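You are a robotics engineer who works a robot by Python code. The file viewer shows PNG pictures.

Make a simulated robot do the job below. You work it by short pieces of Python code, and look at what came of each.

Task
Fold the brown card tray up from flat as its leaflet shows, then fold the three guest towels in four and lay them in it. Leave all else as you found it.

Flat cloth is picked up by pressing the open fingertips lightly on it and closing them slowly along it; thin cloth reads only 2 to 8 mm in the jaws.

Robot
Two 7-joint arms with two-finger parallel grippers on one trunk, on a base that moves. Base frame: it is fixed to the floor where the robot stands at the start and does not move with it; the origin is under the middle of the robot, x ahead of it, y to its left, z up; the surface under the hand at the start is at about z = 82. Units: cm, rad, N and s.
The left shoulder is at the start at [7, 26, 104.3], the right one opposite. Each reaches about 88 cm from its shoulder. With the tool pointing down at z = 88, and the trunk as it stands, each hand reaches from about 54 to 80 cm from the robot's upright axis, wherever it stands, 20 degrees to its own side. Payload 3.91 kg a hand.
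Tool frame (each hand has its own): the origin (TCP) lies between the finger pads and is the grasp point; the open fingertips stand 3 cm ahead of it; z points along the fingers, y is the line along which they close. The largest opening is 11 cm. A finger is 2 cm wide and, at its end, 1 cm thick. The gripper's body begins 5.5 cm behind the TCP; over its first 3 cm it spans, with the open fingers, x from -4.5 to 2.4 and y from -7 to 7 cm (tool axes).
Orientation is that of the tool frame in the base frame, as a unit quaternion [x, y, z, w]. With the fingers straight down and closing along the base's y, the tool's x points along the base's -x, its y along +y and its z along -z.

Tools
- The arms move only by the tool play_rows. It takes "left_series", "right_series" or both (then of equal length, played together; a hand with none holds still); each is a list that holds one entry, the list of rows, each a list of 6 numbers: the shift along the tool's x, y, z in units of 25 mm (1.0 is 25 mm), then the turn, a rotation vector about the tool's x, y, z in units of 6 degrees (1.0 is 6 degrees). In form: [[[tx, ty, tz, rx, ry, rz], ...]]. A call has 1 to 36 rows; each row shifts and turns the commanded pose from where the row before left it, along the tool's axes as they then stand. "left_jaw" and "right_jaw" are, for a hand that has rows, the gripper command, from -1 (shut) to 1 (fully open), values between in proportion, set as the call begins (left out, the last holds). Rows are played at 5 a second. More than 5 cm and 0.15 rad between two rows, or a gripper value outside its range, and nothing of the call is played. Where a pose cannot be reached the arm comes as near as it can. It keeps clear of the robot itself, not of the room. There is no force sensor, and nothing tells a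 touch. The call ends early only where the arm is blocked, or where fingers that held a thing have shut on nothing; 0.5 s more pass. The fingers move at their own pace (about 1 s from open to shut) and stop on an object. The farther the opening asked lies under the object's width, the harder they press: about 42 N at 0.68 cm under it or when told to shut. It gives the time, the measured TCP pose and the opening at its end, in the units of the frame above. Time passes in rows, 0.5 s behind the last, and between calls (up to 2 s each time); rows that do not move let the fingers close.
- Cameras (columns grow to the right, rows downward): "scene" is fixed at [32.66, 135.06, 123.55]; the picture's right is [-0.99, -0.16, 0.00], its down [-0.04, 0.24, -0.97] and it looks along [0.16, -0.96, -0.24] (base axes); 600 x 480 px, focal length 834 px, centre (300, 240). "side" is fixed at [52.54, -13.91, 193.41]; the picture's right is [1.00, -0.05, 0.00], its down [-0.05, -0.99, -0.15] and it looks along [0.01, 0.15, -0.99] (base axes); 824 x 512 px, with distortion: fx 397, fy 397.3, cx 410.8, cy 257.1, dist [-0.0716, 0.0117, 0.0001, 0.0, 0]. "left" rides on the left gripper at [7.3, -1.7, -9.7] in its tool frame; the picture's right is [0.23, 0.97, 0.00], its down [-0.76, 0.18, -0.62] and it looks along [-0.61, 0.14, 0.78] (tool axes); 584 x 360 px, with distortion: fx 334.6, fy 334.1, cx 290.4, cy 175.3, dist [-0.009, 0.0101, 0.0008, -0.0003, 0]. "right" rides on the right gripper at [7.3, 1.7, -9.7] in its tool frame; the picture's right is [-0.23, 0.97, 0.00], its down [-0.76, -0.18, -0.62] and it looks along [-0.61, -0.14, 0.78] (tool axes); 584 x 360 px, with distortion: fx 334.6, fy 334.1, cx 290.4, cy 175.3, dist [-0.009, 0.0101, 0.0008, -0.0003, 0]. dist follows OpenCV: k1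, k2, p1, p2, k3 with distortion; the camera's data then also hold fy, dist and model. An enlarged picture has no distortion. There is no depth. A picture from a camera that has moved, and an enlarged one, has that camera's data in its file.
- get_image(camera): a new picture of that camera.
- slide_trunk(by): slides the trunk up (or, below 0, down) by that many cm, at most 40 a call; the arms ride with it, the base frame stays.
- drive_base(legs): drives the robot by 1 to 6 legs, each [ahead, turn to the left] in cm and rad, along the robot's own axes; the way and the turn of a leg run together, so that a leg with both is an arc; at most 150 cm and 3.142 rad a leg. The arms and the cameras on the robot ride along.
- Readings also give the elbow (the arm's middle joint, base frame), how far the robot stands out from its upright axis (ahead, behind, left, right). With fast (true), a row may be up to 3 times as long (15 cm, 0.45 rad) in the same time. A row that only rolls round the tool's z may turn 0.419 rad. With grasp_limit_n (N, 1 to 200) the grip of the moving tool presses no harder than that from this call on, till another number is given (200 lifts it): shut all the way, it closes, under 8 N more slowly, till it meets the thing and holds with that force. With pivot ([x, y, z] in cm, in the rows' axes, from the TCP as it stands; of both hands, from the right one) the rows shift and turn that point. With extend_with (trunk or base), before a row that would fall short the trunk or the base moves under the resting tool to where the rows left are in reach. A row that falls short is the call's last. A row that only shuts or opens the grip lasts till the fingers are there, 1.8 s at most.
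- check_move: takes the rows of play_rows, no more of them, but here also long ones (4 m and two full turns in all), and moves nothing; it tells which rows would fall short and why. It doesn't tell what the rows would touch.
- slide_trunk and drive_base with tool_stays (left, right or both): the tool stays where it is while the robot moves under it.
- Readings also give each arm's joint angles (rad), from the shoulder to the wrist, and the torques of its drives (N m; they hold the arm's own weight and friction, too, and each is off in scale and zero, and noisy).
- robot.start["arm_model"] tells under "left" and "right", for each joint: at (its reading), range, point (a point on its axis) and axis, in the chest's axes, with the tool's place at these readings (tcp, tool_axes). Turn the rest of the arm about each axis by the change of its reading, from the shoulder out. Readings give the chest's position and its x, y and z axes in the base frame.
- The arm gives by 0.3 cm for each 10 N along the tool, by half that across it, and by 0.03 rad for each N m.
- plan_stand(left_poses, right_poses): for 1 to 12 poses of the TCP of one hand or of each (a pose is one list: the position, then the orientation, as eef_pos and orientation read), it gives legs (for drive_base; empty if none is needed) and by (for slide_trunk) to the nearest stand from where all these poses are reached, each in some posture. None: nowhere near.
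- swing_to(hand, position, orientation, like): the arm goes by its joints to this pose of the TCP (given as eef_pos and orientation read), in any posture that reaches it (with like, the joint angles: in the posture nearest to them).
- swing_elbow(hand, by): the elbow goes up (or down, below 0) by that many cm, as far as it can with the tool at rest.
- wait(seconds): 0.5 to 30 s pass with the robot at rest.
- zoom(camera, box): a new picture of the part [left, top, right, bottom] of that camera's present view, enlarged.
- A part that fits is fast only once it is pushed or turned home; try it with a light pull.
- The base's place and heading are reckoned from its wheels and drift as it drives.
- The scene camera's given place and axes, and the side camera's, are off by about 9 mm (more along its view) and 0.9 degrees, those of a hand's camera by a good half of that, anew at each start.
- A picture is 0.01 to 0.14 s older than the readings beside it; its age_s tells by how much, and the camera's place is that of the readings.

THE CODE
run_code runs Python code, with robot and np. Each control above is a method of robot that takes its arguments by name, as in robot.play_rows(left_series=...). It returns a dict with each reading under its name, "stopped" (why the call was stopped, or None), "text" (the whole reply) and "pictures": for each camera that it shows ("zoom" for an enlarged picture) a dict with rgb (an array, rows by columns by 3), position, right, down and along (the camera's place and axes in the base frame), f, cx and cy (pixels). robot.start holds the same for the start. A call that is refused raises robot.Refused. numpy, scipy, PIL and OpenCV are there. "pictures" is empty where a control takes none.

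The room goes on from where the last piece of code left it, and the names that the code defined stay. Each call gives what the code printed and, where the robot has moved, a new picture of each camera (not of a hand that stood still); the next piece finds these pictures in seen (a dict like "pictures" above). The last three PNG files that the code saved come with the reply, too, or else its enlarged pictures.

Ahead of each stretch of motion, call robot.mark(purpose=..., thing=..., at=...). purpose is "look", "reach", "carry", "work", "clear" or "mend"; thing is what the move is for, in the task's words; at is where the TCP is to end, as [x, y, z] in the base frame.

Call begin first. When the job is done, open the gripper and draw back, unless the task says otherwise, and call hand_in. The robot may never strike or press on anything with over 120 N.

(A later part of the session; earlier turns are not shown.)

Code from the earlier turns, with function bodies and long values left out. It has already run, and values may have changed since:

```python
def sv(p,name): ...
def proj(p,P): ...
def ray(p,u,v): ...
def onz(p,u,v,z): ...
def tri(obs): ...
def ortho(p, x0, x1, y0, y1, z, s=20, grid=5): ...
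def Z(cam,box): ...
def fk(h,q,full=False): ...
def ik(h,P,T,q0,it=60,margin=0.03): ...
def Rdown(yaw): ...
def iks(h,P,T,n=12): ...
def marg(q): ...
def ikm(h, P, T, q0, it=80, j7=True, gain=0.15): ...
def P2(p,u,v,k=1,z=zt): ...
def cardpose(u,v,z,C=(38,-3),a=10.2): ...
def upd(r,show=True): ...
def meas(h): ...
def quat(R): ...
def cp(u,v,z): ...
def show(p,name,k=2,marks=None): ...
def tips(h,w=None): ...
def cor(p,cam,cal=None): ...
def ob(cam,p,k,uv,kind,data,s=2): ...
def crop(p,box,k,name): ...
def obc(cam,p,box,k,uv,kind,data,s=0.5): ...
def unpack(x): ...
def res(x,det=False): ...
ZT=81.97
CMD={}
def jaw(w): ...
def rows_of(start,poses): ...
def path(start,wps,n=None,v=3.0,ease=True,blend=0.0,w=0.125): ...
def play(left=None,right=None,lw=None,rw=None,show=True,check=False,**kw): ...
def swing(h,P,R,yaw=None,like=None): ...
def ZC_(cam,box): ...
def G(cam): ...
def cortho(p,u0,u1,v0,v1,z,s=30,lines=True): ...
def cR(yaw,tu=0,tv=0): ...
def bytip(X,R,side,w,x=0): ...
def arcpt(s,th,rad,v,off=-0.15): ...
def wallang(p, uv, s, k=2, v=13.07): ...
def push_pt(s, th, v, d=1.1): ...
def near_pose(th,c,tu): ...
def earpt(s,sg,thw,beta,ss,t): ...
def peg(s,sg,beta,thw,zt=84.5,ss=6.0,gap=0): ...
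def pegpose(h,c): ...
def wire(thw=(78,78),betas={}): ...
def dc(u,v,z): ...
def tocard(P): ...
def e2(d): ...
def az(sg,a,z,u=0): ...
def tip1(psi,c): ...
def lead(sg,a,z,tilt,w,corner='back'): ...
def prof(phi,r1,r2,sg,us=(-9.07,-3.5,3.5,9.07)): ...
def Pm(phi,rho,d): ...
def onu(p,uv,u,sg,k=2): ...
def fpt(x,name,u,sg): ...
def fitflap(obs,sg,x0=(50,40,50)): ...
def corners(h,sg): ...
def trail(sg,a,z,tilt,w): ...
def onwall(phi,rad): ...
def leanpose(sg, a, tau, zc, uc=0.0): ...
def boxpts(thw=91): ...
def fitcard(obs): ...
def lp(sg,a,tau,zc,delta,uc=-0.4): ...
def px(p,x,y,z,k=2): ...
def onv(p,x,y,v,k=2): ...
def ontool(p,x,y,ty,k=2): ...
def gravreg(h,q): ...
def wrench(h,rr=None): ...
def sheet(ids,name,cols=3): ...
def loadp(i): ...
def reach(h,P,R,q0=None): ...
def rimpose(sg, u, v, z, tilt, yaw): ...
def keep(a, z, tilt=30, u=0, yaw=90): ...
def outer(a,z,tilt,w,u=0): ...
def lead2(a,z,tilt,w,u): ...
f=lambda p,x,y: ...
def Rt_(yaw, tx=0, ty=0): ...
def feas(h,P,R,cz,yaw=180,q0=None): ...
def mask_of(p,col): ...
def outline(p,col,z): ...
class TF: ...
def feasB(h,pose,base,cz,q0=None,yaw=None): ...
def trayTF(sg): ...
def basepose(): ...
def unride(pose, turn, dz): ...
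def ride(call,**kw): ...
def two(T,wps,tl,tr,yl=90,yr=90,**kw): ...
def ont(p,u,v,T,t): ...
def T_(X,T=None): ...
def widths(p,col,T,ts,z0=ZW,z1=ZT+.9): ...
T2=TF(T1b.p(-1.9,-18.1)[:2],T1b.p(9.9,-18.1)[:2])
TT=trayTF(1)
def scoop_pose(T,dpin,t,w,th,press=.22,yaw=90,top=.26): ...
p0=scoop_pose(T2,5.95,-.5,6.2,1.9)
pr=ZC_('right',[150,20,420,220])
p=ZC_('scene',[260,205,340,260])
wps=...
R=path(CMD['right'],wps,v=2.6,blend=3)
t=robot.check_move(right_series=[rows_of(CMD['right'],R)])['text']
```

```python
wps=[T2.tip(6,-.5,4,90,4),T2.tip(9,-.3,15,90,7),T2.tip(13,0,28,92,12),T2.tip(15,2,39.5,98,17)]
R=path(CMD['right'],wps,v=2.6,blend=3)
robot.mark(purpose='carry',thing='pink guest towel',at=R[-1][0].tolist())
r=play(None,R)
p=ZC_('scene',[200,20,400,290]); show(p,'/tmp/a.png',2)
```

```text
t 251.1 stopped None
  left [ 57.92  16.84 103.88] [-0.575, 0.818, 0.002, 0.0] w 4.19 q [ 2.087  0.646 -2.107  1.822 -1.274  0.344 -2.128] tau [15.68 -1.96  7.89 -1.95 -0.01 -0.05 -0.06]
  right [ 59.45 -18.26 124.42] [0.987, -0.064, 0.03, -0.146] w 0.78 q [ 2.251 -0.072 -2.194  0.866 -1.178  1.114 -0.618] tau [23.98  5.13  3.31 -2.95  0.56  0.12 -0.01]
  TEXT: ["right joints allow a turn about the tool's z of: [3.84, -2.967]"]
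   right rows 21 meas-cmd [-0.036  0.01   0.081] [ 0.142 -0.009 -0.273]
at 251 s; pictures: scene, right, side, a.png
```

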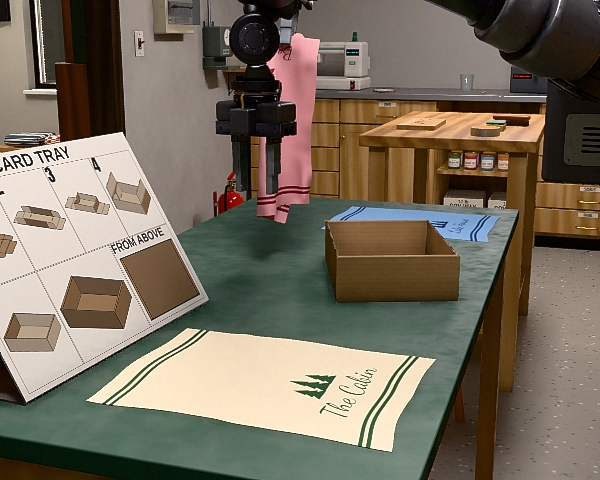

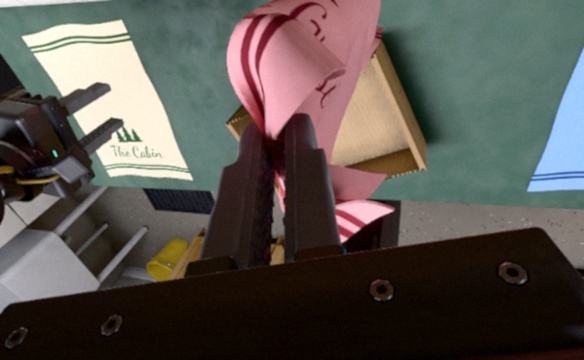

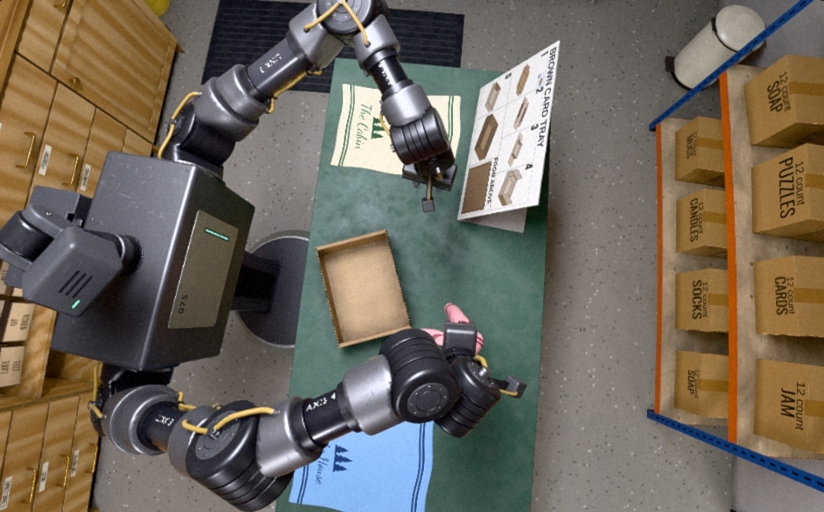

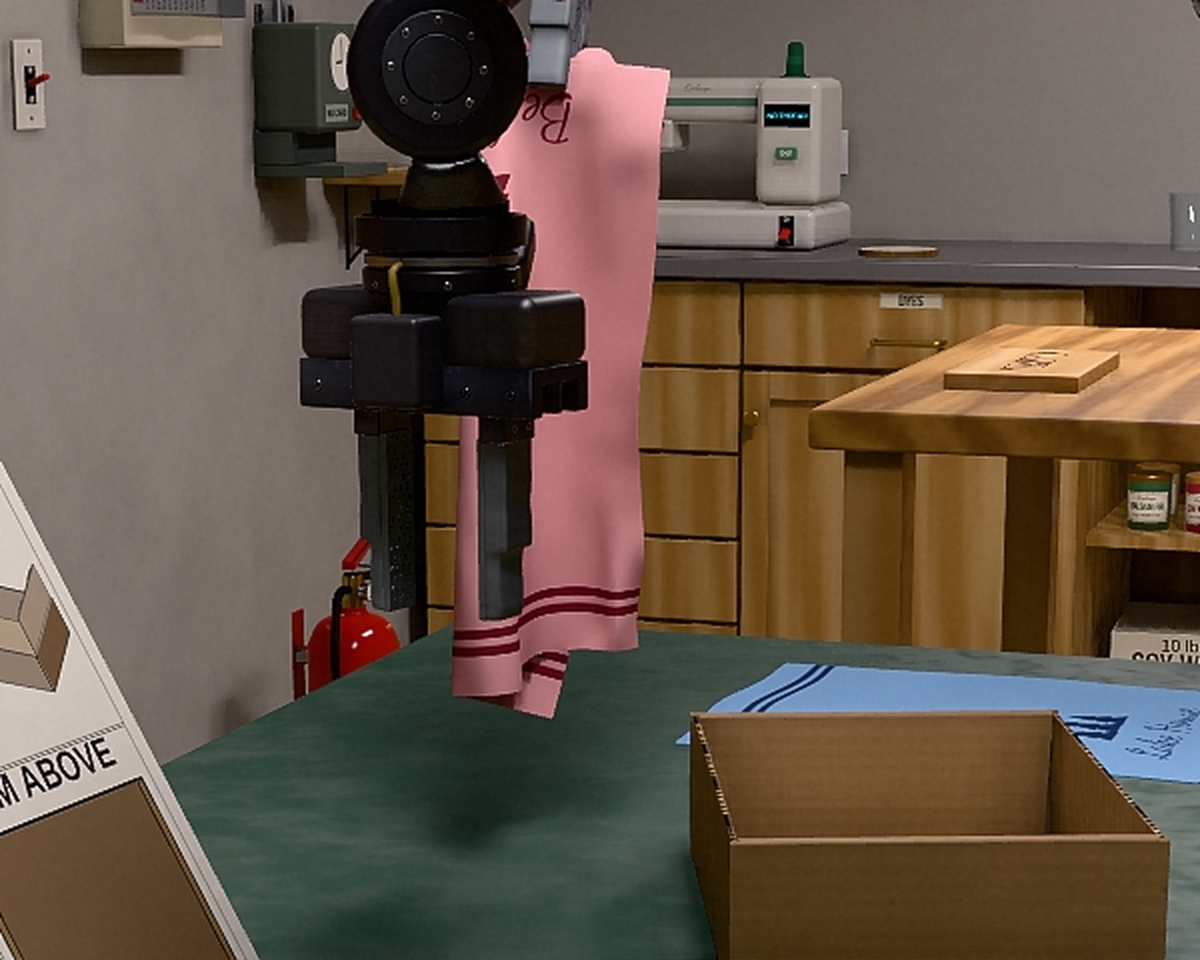

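```python
pa=ZC_('scene',[245,170,325,234]); show(pa,'/tmp/a.png',2)
ps=ZC_('side',[400,285,520,365]); show(ps,'/tmp/b.png',2)
pr=G('right'); show(pr,'/tmp/c.png',2)
```

```text
at 255 s; pictures: a.png, b.png, c.png
```

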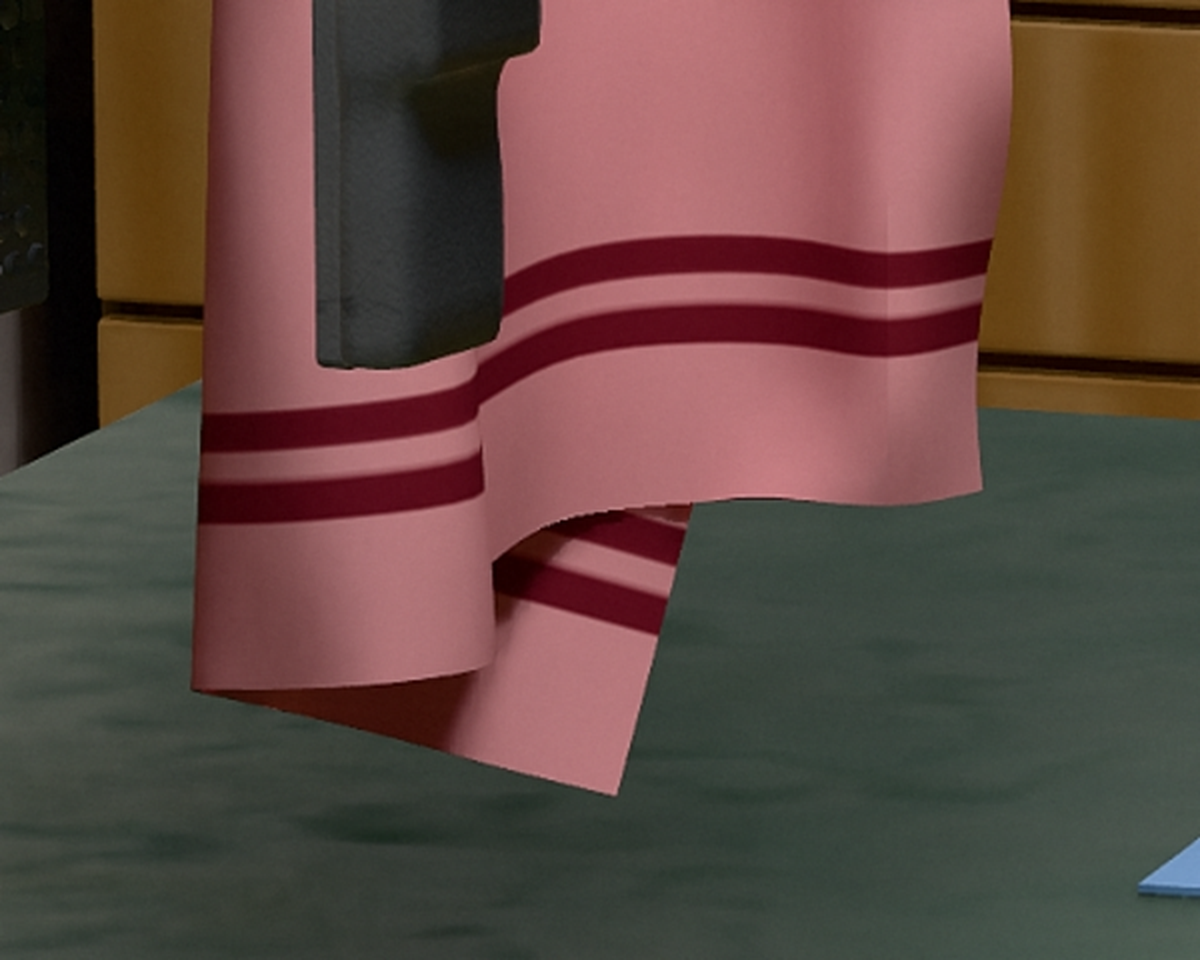

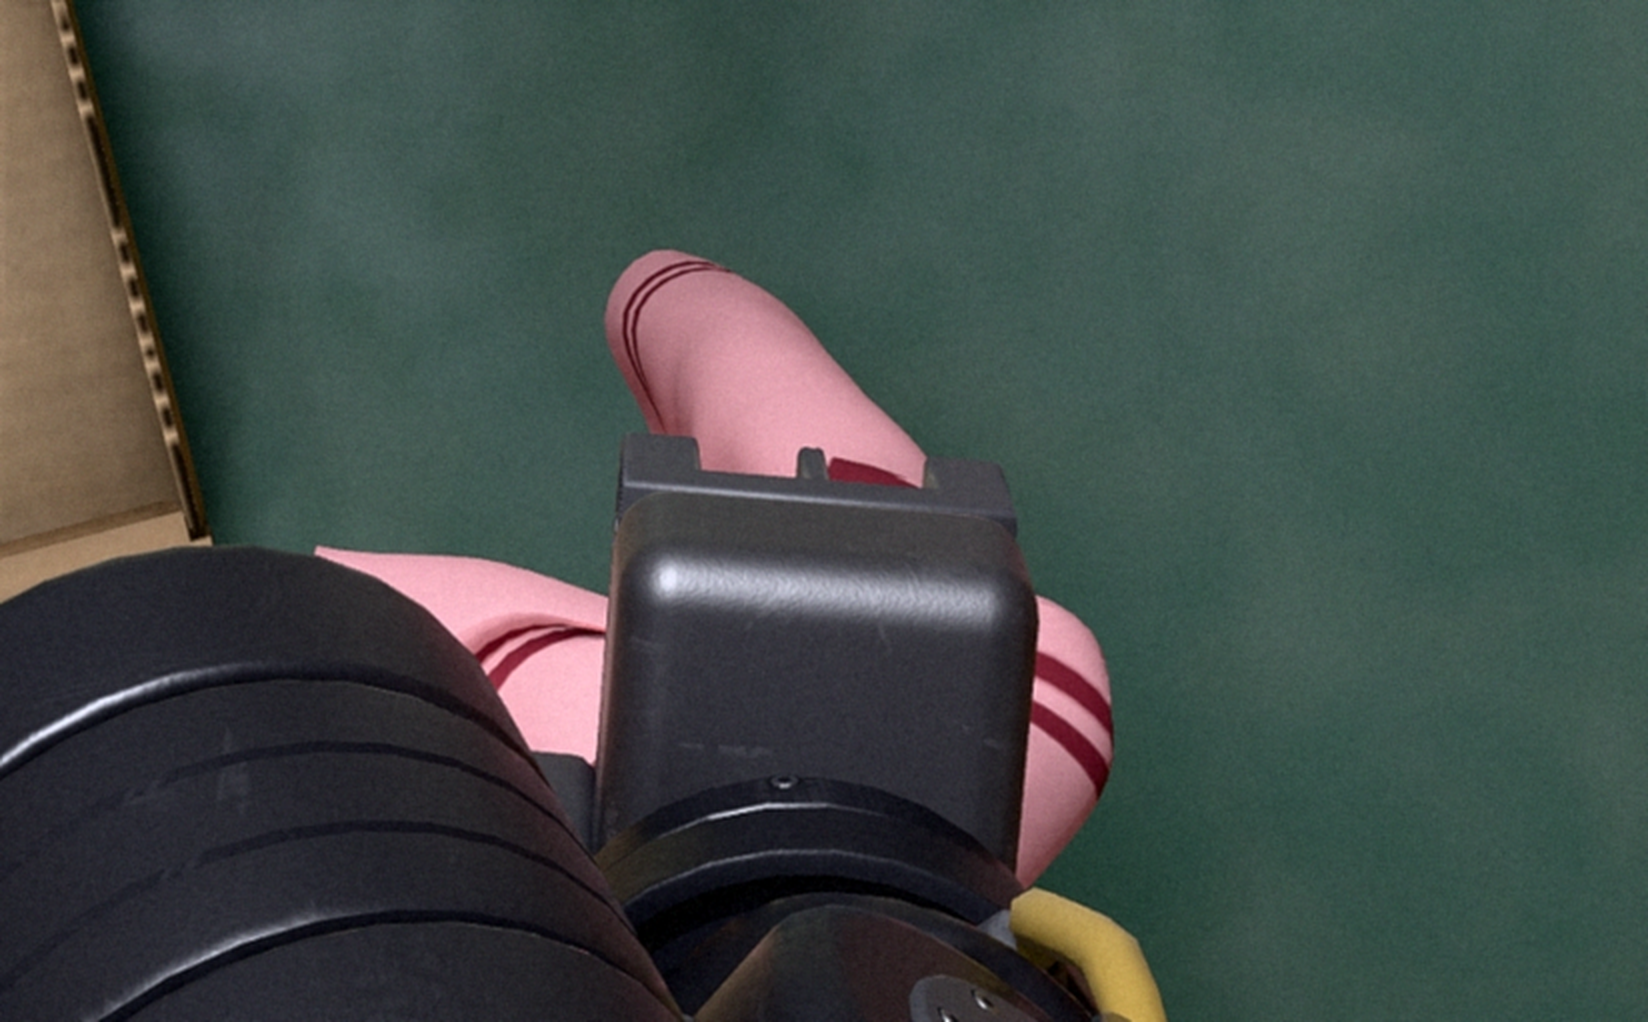

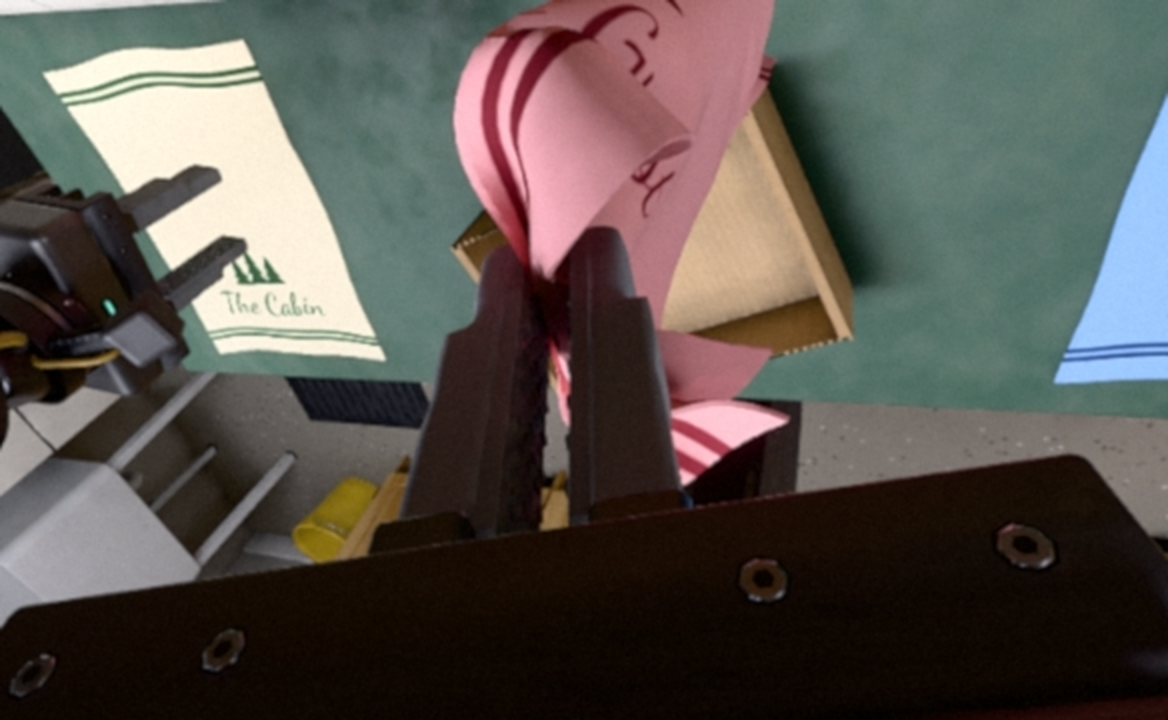

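```python
pq=ZC_('right',[330,0,430,70]); show(pq,'/tmp/a.png',2)
X,e=tri([f(pa,350,688),f(ps,655,252)]); print('loop',X,X[2]-ZT,e)
X,e=tri([f(pa,492,660),f(ps,607,315)]); print('loop side',X,X[2]-ZT,e)
X,e=tri([f(pa,657,633),f(pr,770,62)]); print('back stripe',X,X[2]-ZT,e)
X,e=tri([f(pa,690,510),f(pr,762,80)]); print('back stripe2',X,X[2]-ZT,e)
P,Rm=meas('right'); print('tips',P+3*Rm[:,2])
for y in (-22,-18,-14,-10):
    d=ray(pa,982/2,490/2); s=(y-pa['position'][1])/d[1]; print('front corner',pa['position']+s*d-[0,0,ZT])
pb=ZC_('scene',[250,20,340,110]); show(pb,'/tmp/b.png',2)
```

```text
loop [ 61.772 -11.493  91.194] 9.223911446064463 [0.27, 0.27]
loop side [ 60.473 -12.734  91.346] 9.376388808432083 [0.04, 0.04]
back stripe [ 57.238 -18.272  91.164] 9.193668052583831 [2.21, 2.21]
back stripe2 [ 56.795 -17.906  92.863] 10.89251124750507 [2.17, 2.17]
tips [ 59.684 -17.407 121.553]
front corner [ 55.802 -22.      9.836]
front corner [ 55.205 -18.     10.634]
front corner [ 54.608 -14.     11.432]
front corner [ 54.011 -10.     12.23 ]
at 255 s; pictures: a.png, b.png
```

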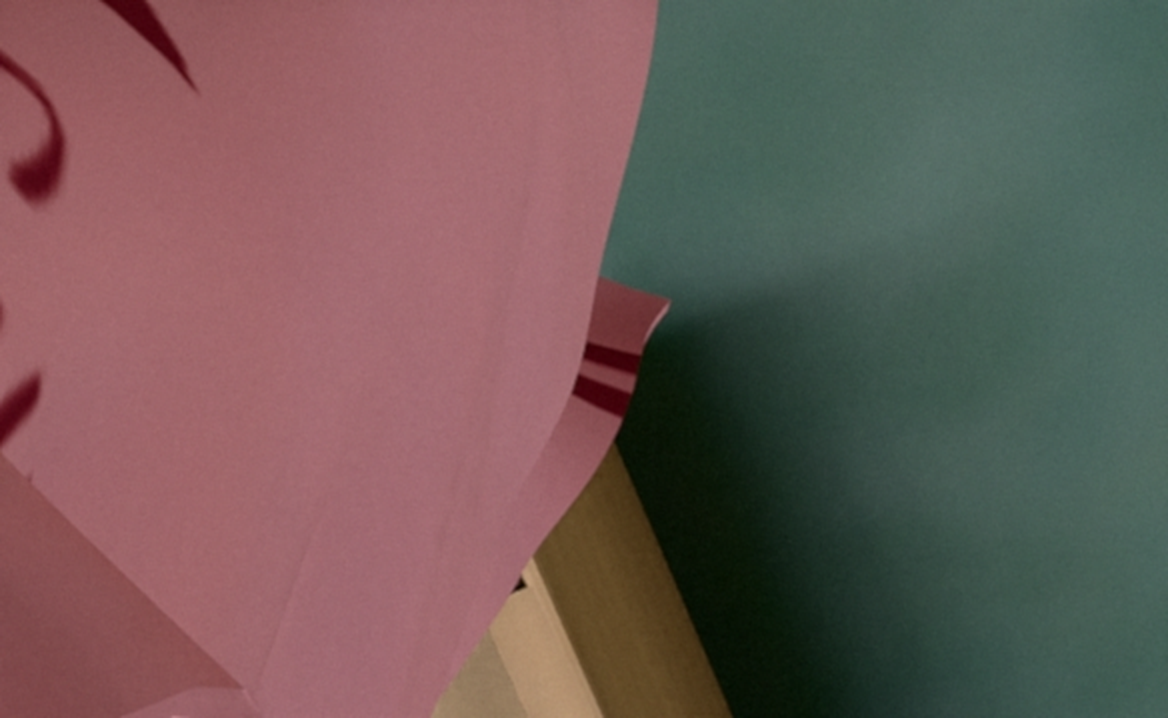

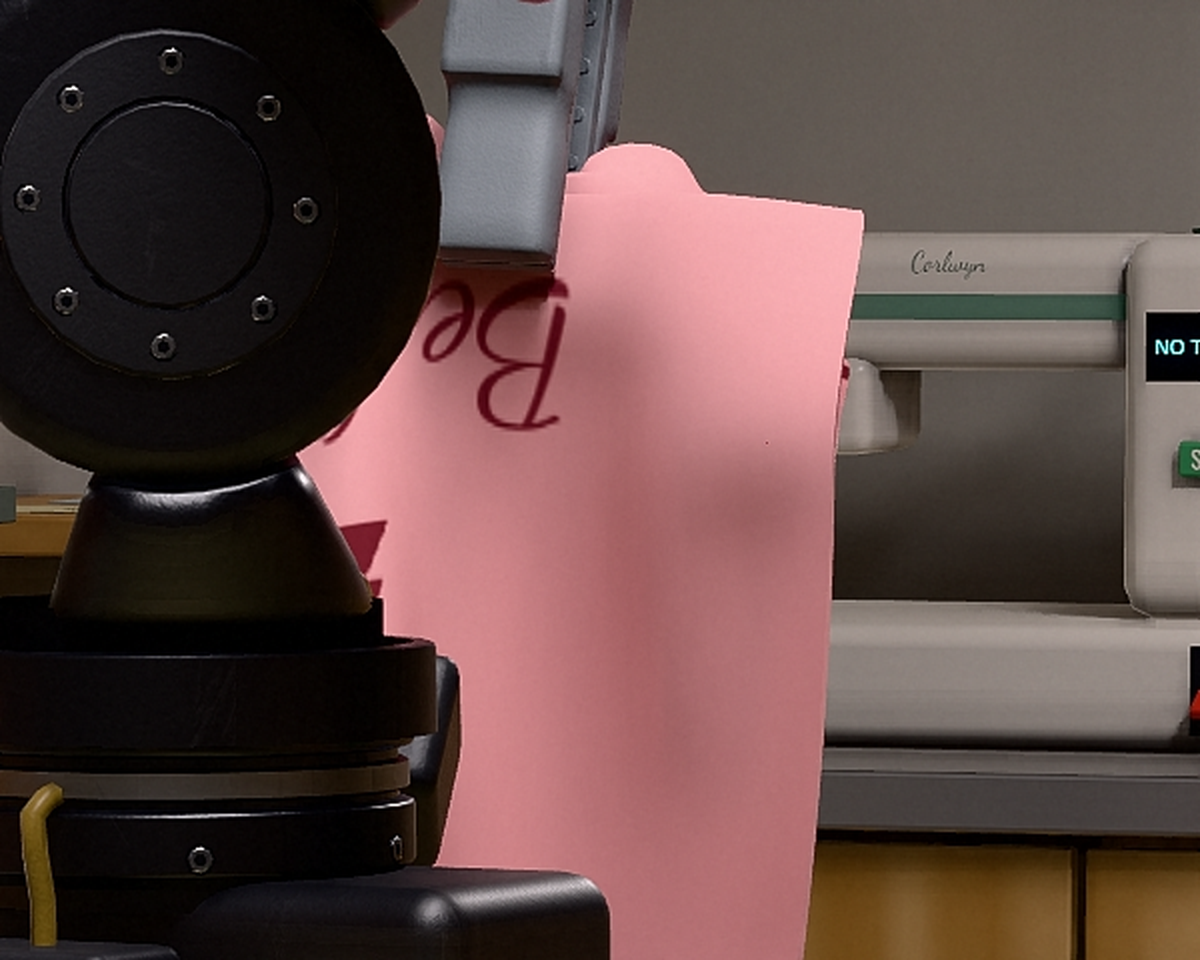

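```python
TTm=trayTF(-1)
def scan(h,poses):
    q=None;o=[]
    for P in poses:
        q,e,m=reach(h,*P,q0=q); o.append('%.1f/%.2f/j%d'%(e,m.min(),m.argmin()+1))
    print(o)
for tl in (0,-15,-30,-45):
    print('A',tl,end=' '); scan('right',[TT.tip(-9,0,h,90,tl) for h in (39,30,25)])
for tl in (0,-15,-30,-45,-60):
    print('B',tl,end=' '); 
    q=None
    for yaw in (200,150,110): q,e,m=reach('right',*TTm.tip(0,0,35,yaw,tl),q0=q)
    o=[]
    for P in [TTm.tip(-9,0,h,90,tl) for h in (39,30,25)]+[TTm.tip(-4,0,1.5,90,tl)]:
        q,e,m=reach('right',*P,q0=q); o.append('%.1f/%.2f/j%d'%(e,m.min(),m.argmin()+1))
    print(o)
for tl in (0,15,30):
    o=[]
    for P in [TTm.tip(0,0,22,90,tl),TTm.tip(7,0,15,90,tl)]:
        q,e,m=reach('right',*P,q0=q); o.append('%.1f/%.2f/j%d'%(e,m.min(),m.argmin()+1))
    print(tl,o)
```

```text
A 0 ['0.0/0.41/j1', '0.0/0.47/j5', '0.0/0.48/j2']
A -15 ['0.0/0.27/j2', '0.0/0.28/j2', '0.0/0.27/j2']
A -30 ['0.0/0.07/j2', '0.0/0.07/j2', '0.0/0.05/j2']
A -45 ['4.0/0.01/j2', '4.1/0.01/j2', '4.4/0.01/j2']
B 0 ['0.0/0.04/j7', '1.4/0.01/j7', '2.2/0.01/j7', '0.5/0.01/j7']
B -15 ['0.8/0.01/j7', '2.3/0.01/j7', '2.6/0.01/j7', '0.0/0.12/j7']
B -30 ['1.8/0.01/j7', '2.2/0.01/j7', '1.9/0.01/j7', '0.0/0.32/j7']
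B -45 ['2.2/0.01/j7', '1.3/0.01/j7', '0.3/0.01/j7', '0.0/0.52/j7']
B -60 ['1.7/0.01/j7', '0.0/0.03/j7', '0.0/0.12/j7', '0.0/0.70/j7']
0 ['1.8/0.01/j7', '0.3/0.01/j7']
15 ['1.8/0.01/j7', '1.7/0.01/j7']
30 ['4.4/0.01/j7', '2.1/0.01/j7']
at 255 s; pictures: none, as the robot has not moved
```

```python
wps=[TT.tip(-10,-14,42.5,76,12),TT.tip(-9,-5,42.5,84,-5),TT.tip(-8.5,0,41,88,-22)]
R=path(CMD['right'],wps,v=2.2,blend=3,w=.08); print(len(R))
t=robot.check_move(right_series=[rows_of(CMD['right'],R)])['text']; print(t)
if t.startswith('every'):
    robot.mark(purpose='carry',thing='pink guest towel',at=R[-1][0].tolist())
    r=play(None,R)
    p=ZC_('scene',[290,0,490,280]); show(p,'/tmp/a.png',2)
```

```text
15
every row is in reach
t 258.0 stopped None
  left [ 57.89  16.83 103.9 ] [-0.575, 0.818, 0.002, 0.0] w 4.19 q [ 2.089  0.646 -2.107  1.822 -1.276  0.344 -2.128] tau [15.53 -1.99  7.7  -1.91  0.07 -0.08 -0.06]
  right [ 41.27 -12.68 125.81] [0.979, 0.077, 0.022, 0.188] w 0.74 q [ 2.719 -0.243 -2.108  1.606 -1.243  0.986 -0.452] tau [13.4  11.86  1.71 -3.2  -0.68 -0.25  0.08]
  TEXT: ["right joints allow a turn about the tool's z of: [3.491, -1.745]"]
   right rows 15 meas-cmd [-0.042  0.072  0.058] [ 0.19  -0.03  -0.353]
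at 258 s; pictures: scene, right, side, a.png
```

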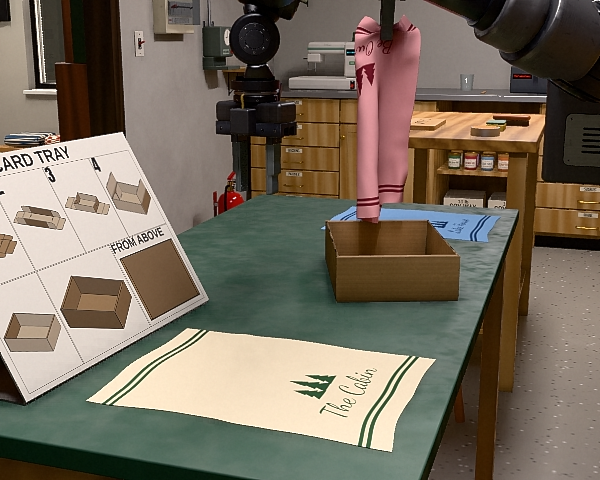

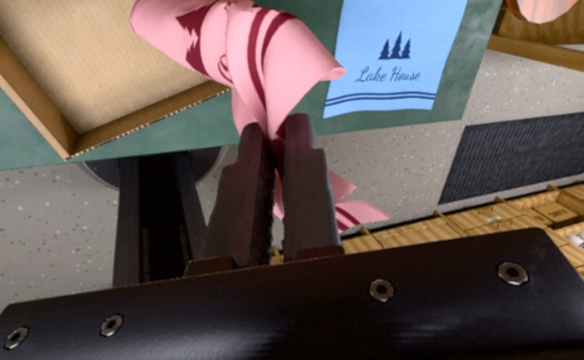

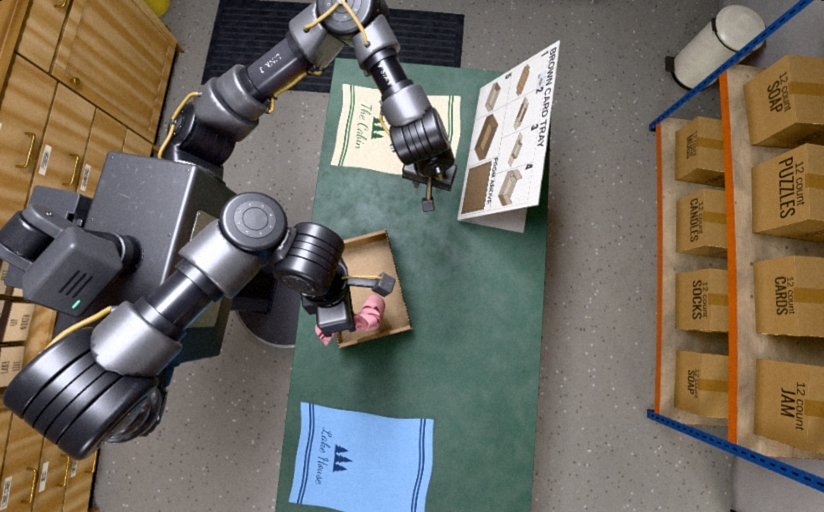

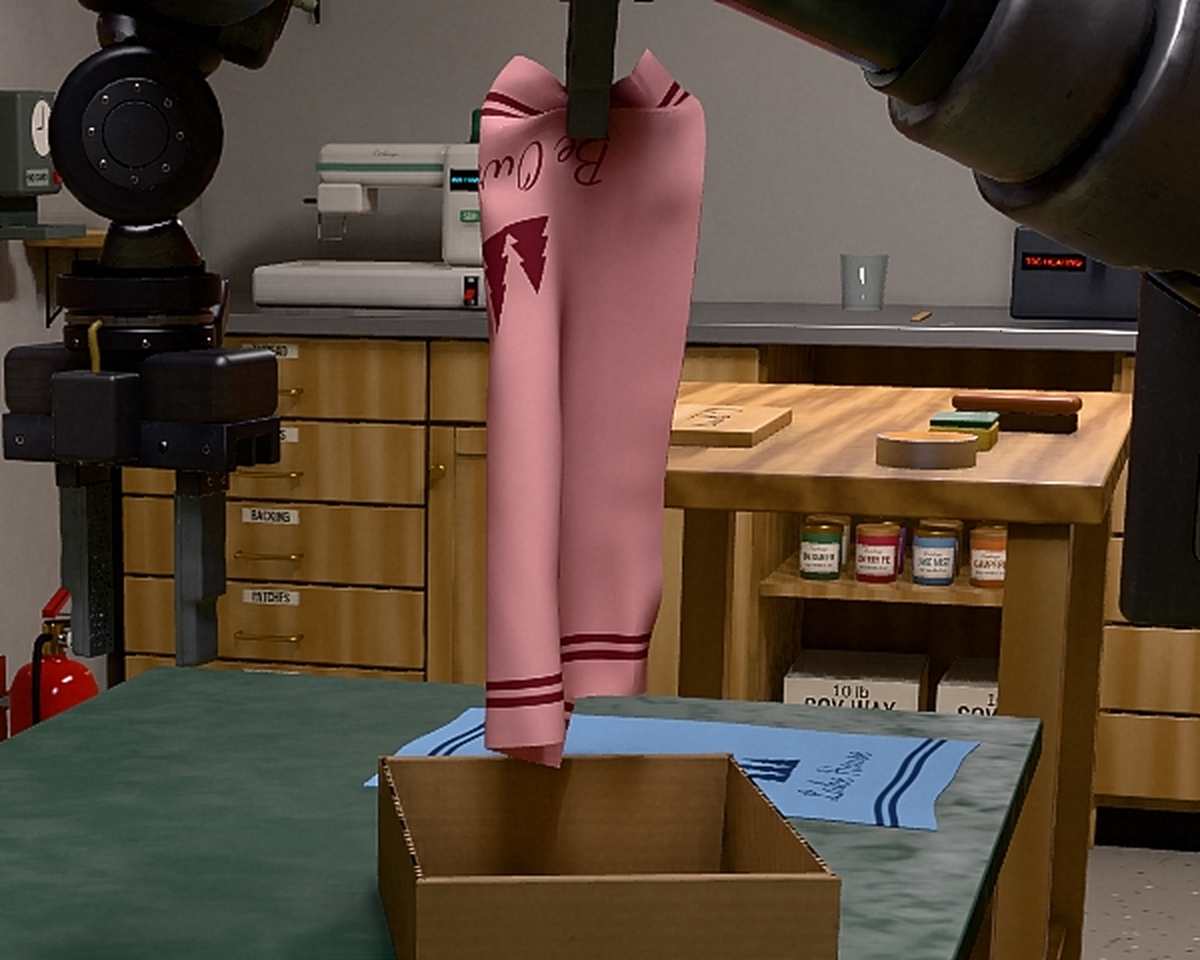

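```python
pa=ZC_('scene',[340,165,420,229]); show(pa,'/tmp/a.png',2)
ps=ZC_('side',[305,280,415,350]); show(ps,'/tmp/b.png',2)
pr=G('right'); show(pr,'/tmp/c.png',2)
```

```text
at 259 s; pictures: a.png, b.png, c.png
```

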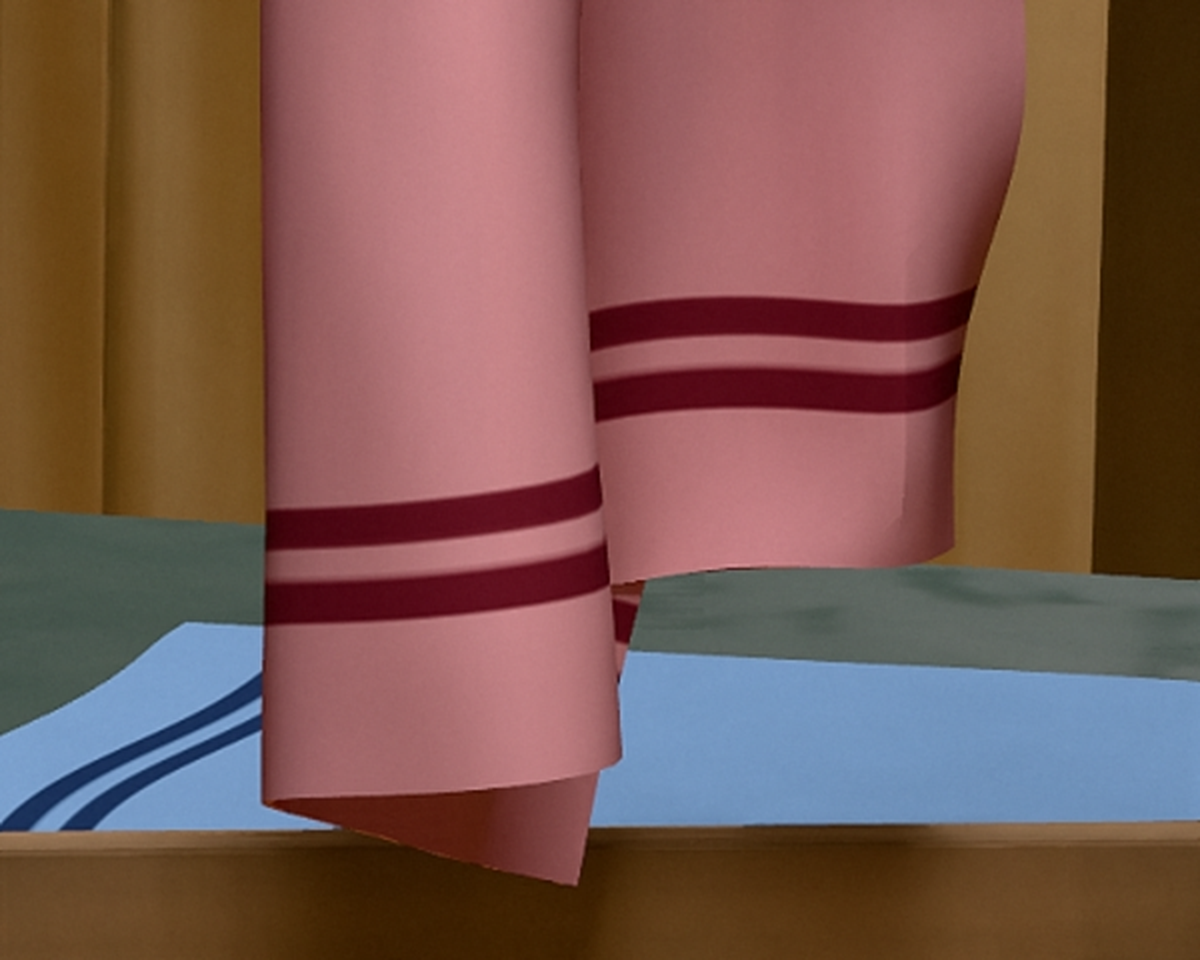

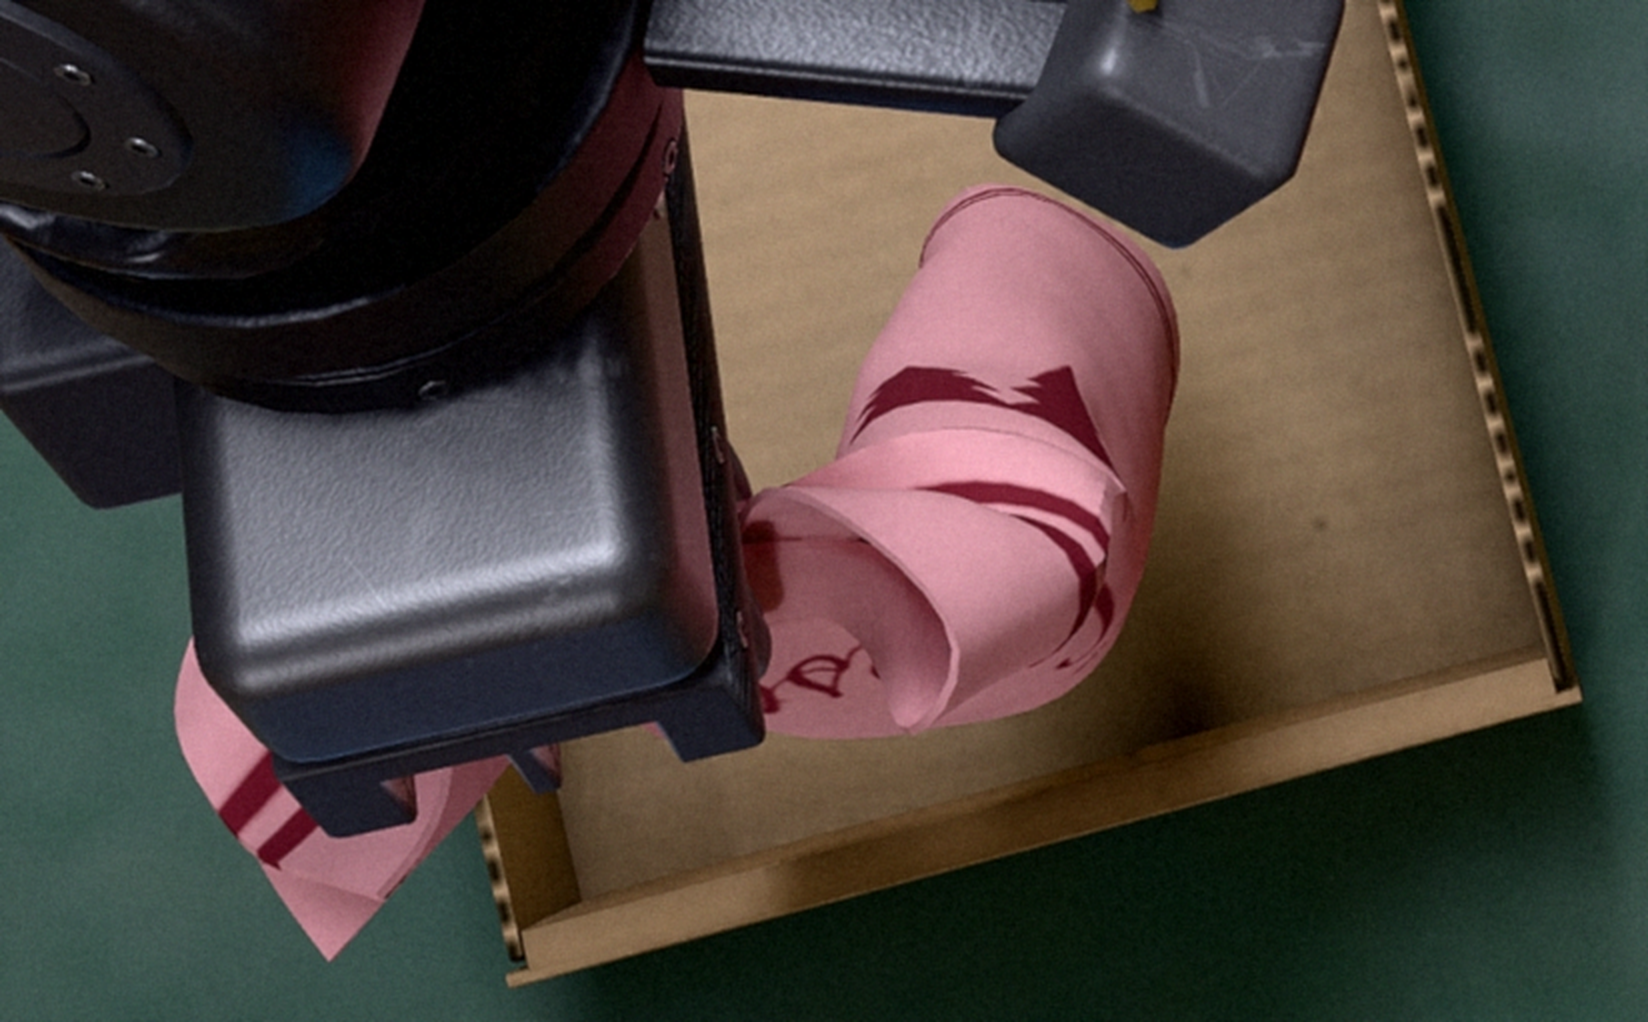

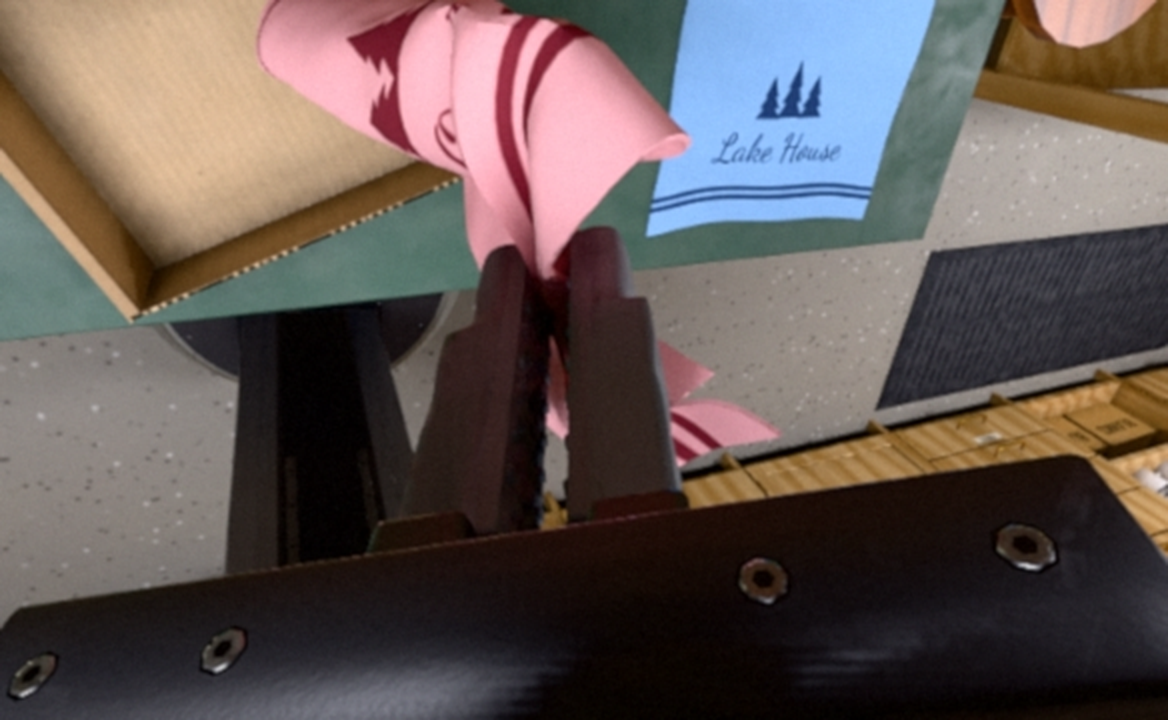

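```python
wps=[TT.tip(-9,0,41,30,5)]
R=path(CMD['right'],wps,v=2.2,w=.1); print(len(R))
t=robot.check_move(right_series=[rows_of(CMD['right'],R)])['text']; print(t)
if t.startswith('every'):
    robot.mark(purpose='carry',thing='pink guest towel',at=R[-1][0].tolist())
    r=play(None,R)
    p=ZC_('scene',[290,0,490,280]); show(p,'/tmp/a.png',2)
    ps=ZC_('side',[305,270,415,360]); show(ps,'/tmp/b.png',2)
```

```text
15
every row is in reach
t 262.4 stopped None
  left [ 57.92  16.81 103.88] [-0.575, 0.818, 0.002, 0.0] w 4.19 q [ 2.089  0.646 -2.107  1.822 -1.276  0.346 -2.128] tau [15.53 -2.21  7.88 -2.12 -0.01 -0.07 -0.06]
  right [ 41.65 -14.58 126.05] [0.909, -0.414, -0.026, -0.036] w 0.43 q [ 2.496  0.134 -1.876  1.665 -1.194  0.934  0.642] tau [16.29  5.36  5.26 -2.53  0.21 -0.11  0.09]
  TEXT: ["right joints allow a turn about the tool's z of: [2.443, -4.014]"]
   right rows 15 meas-cmd [-0.033  0.02   0.091] [ 0.084  0.046 -0.332]
at 263 s; pictures: scene, right, side, a.png, b.png
```

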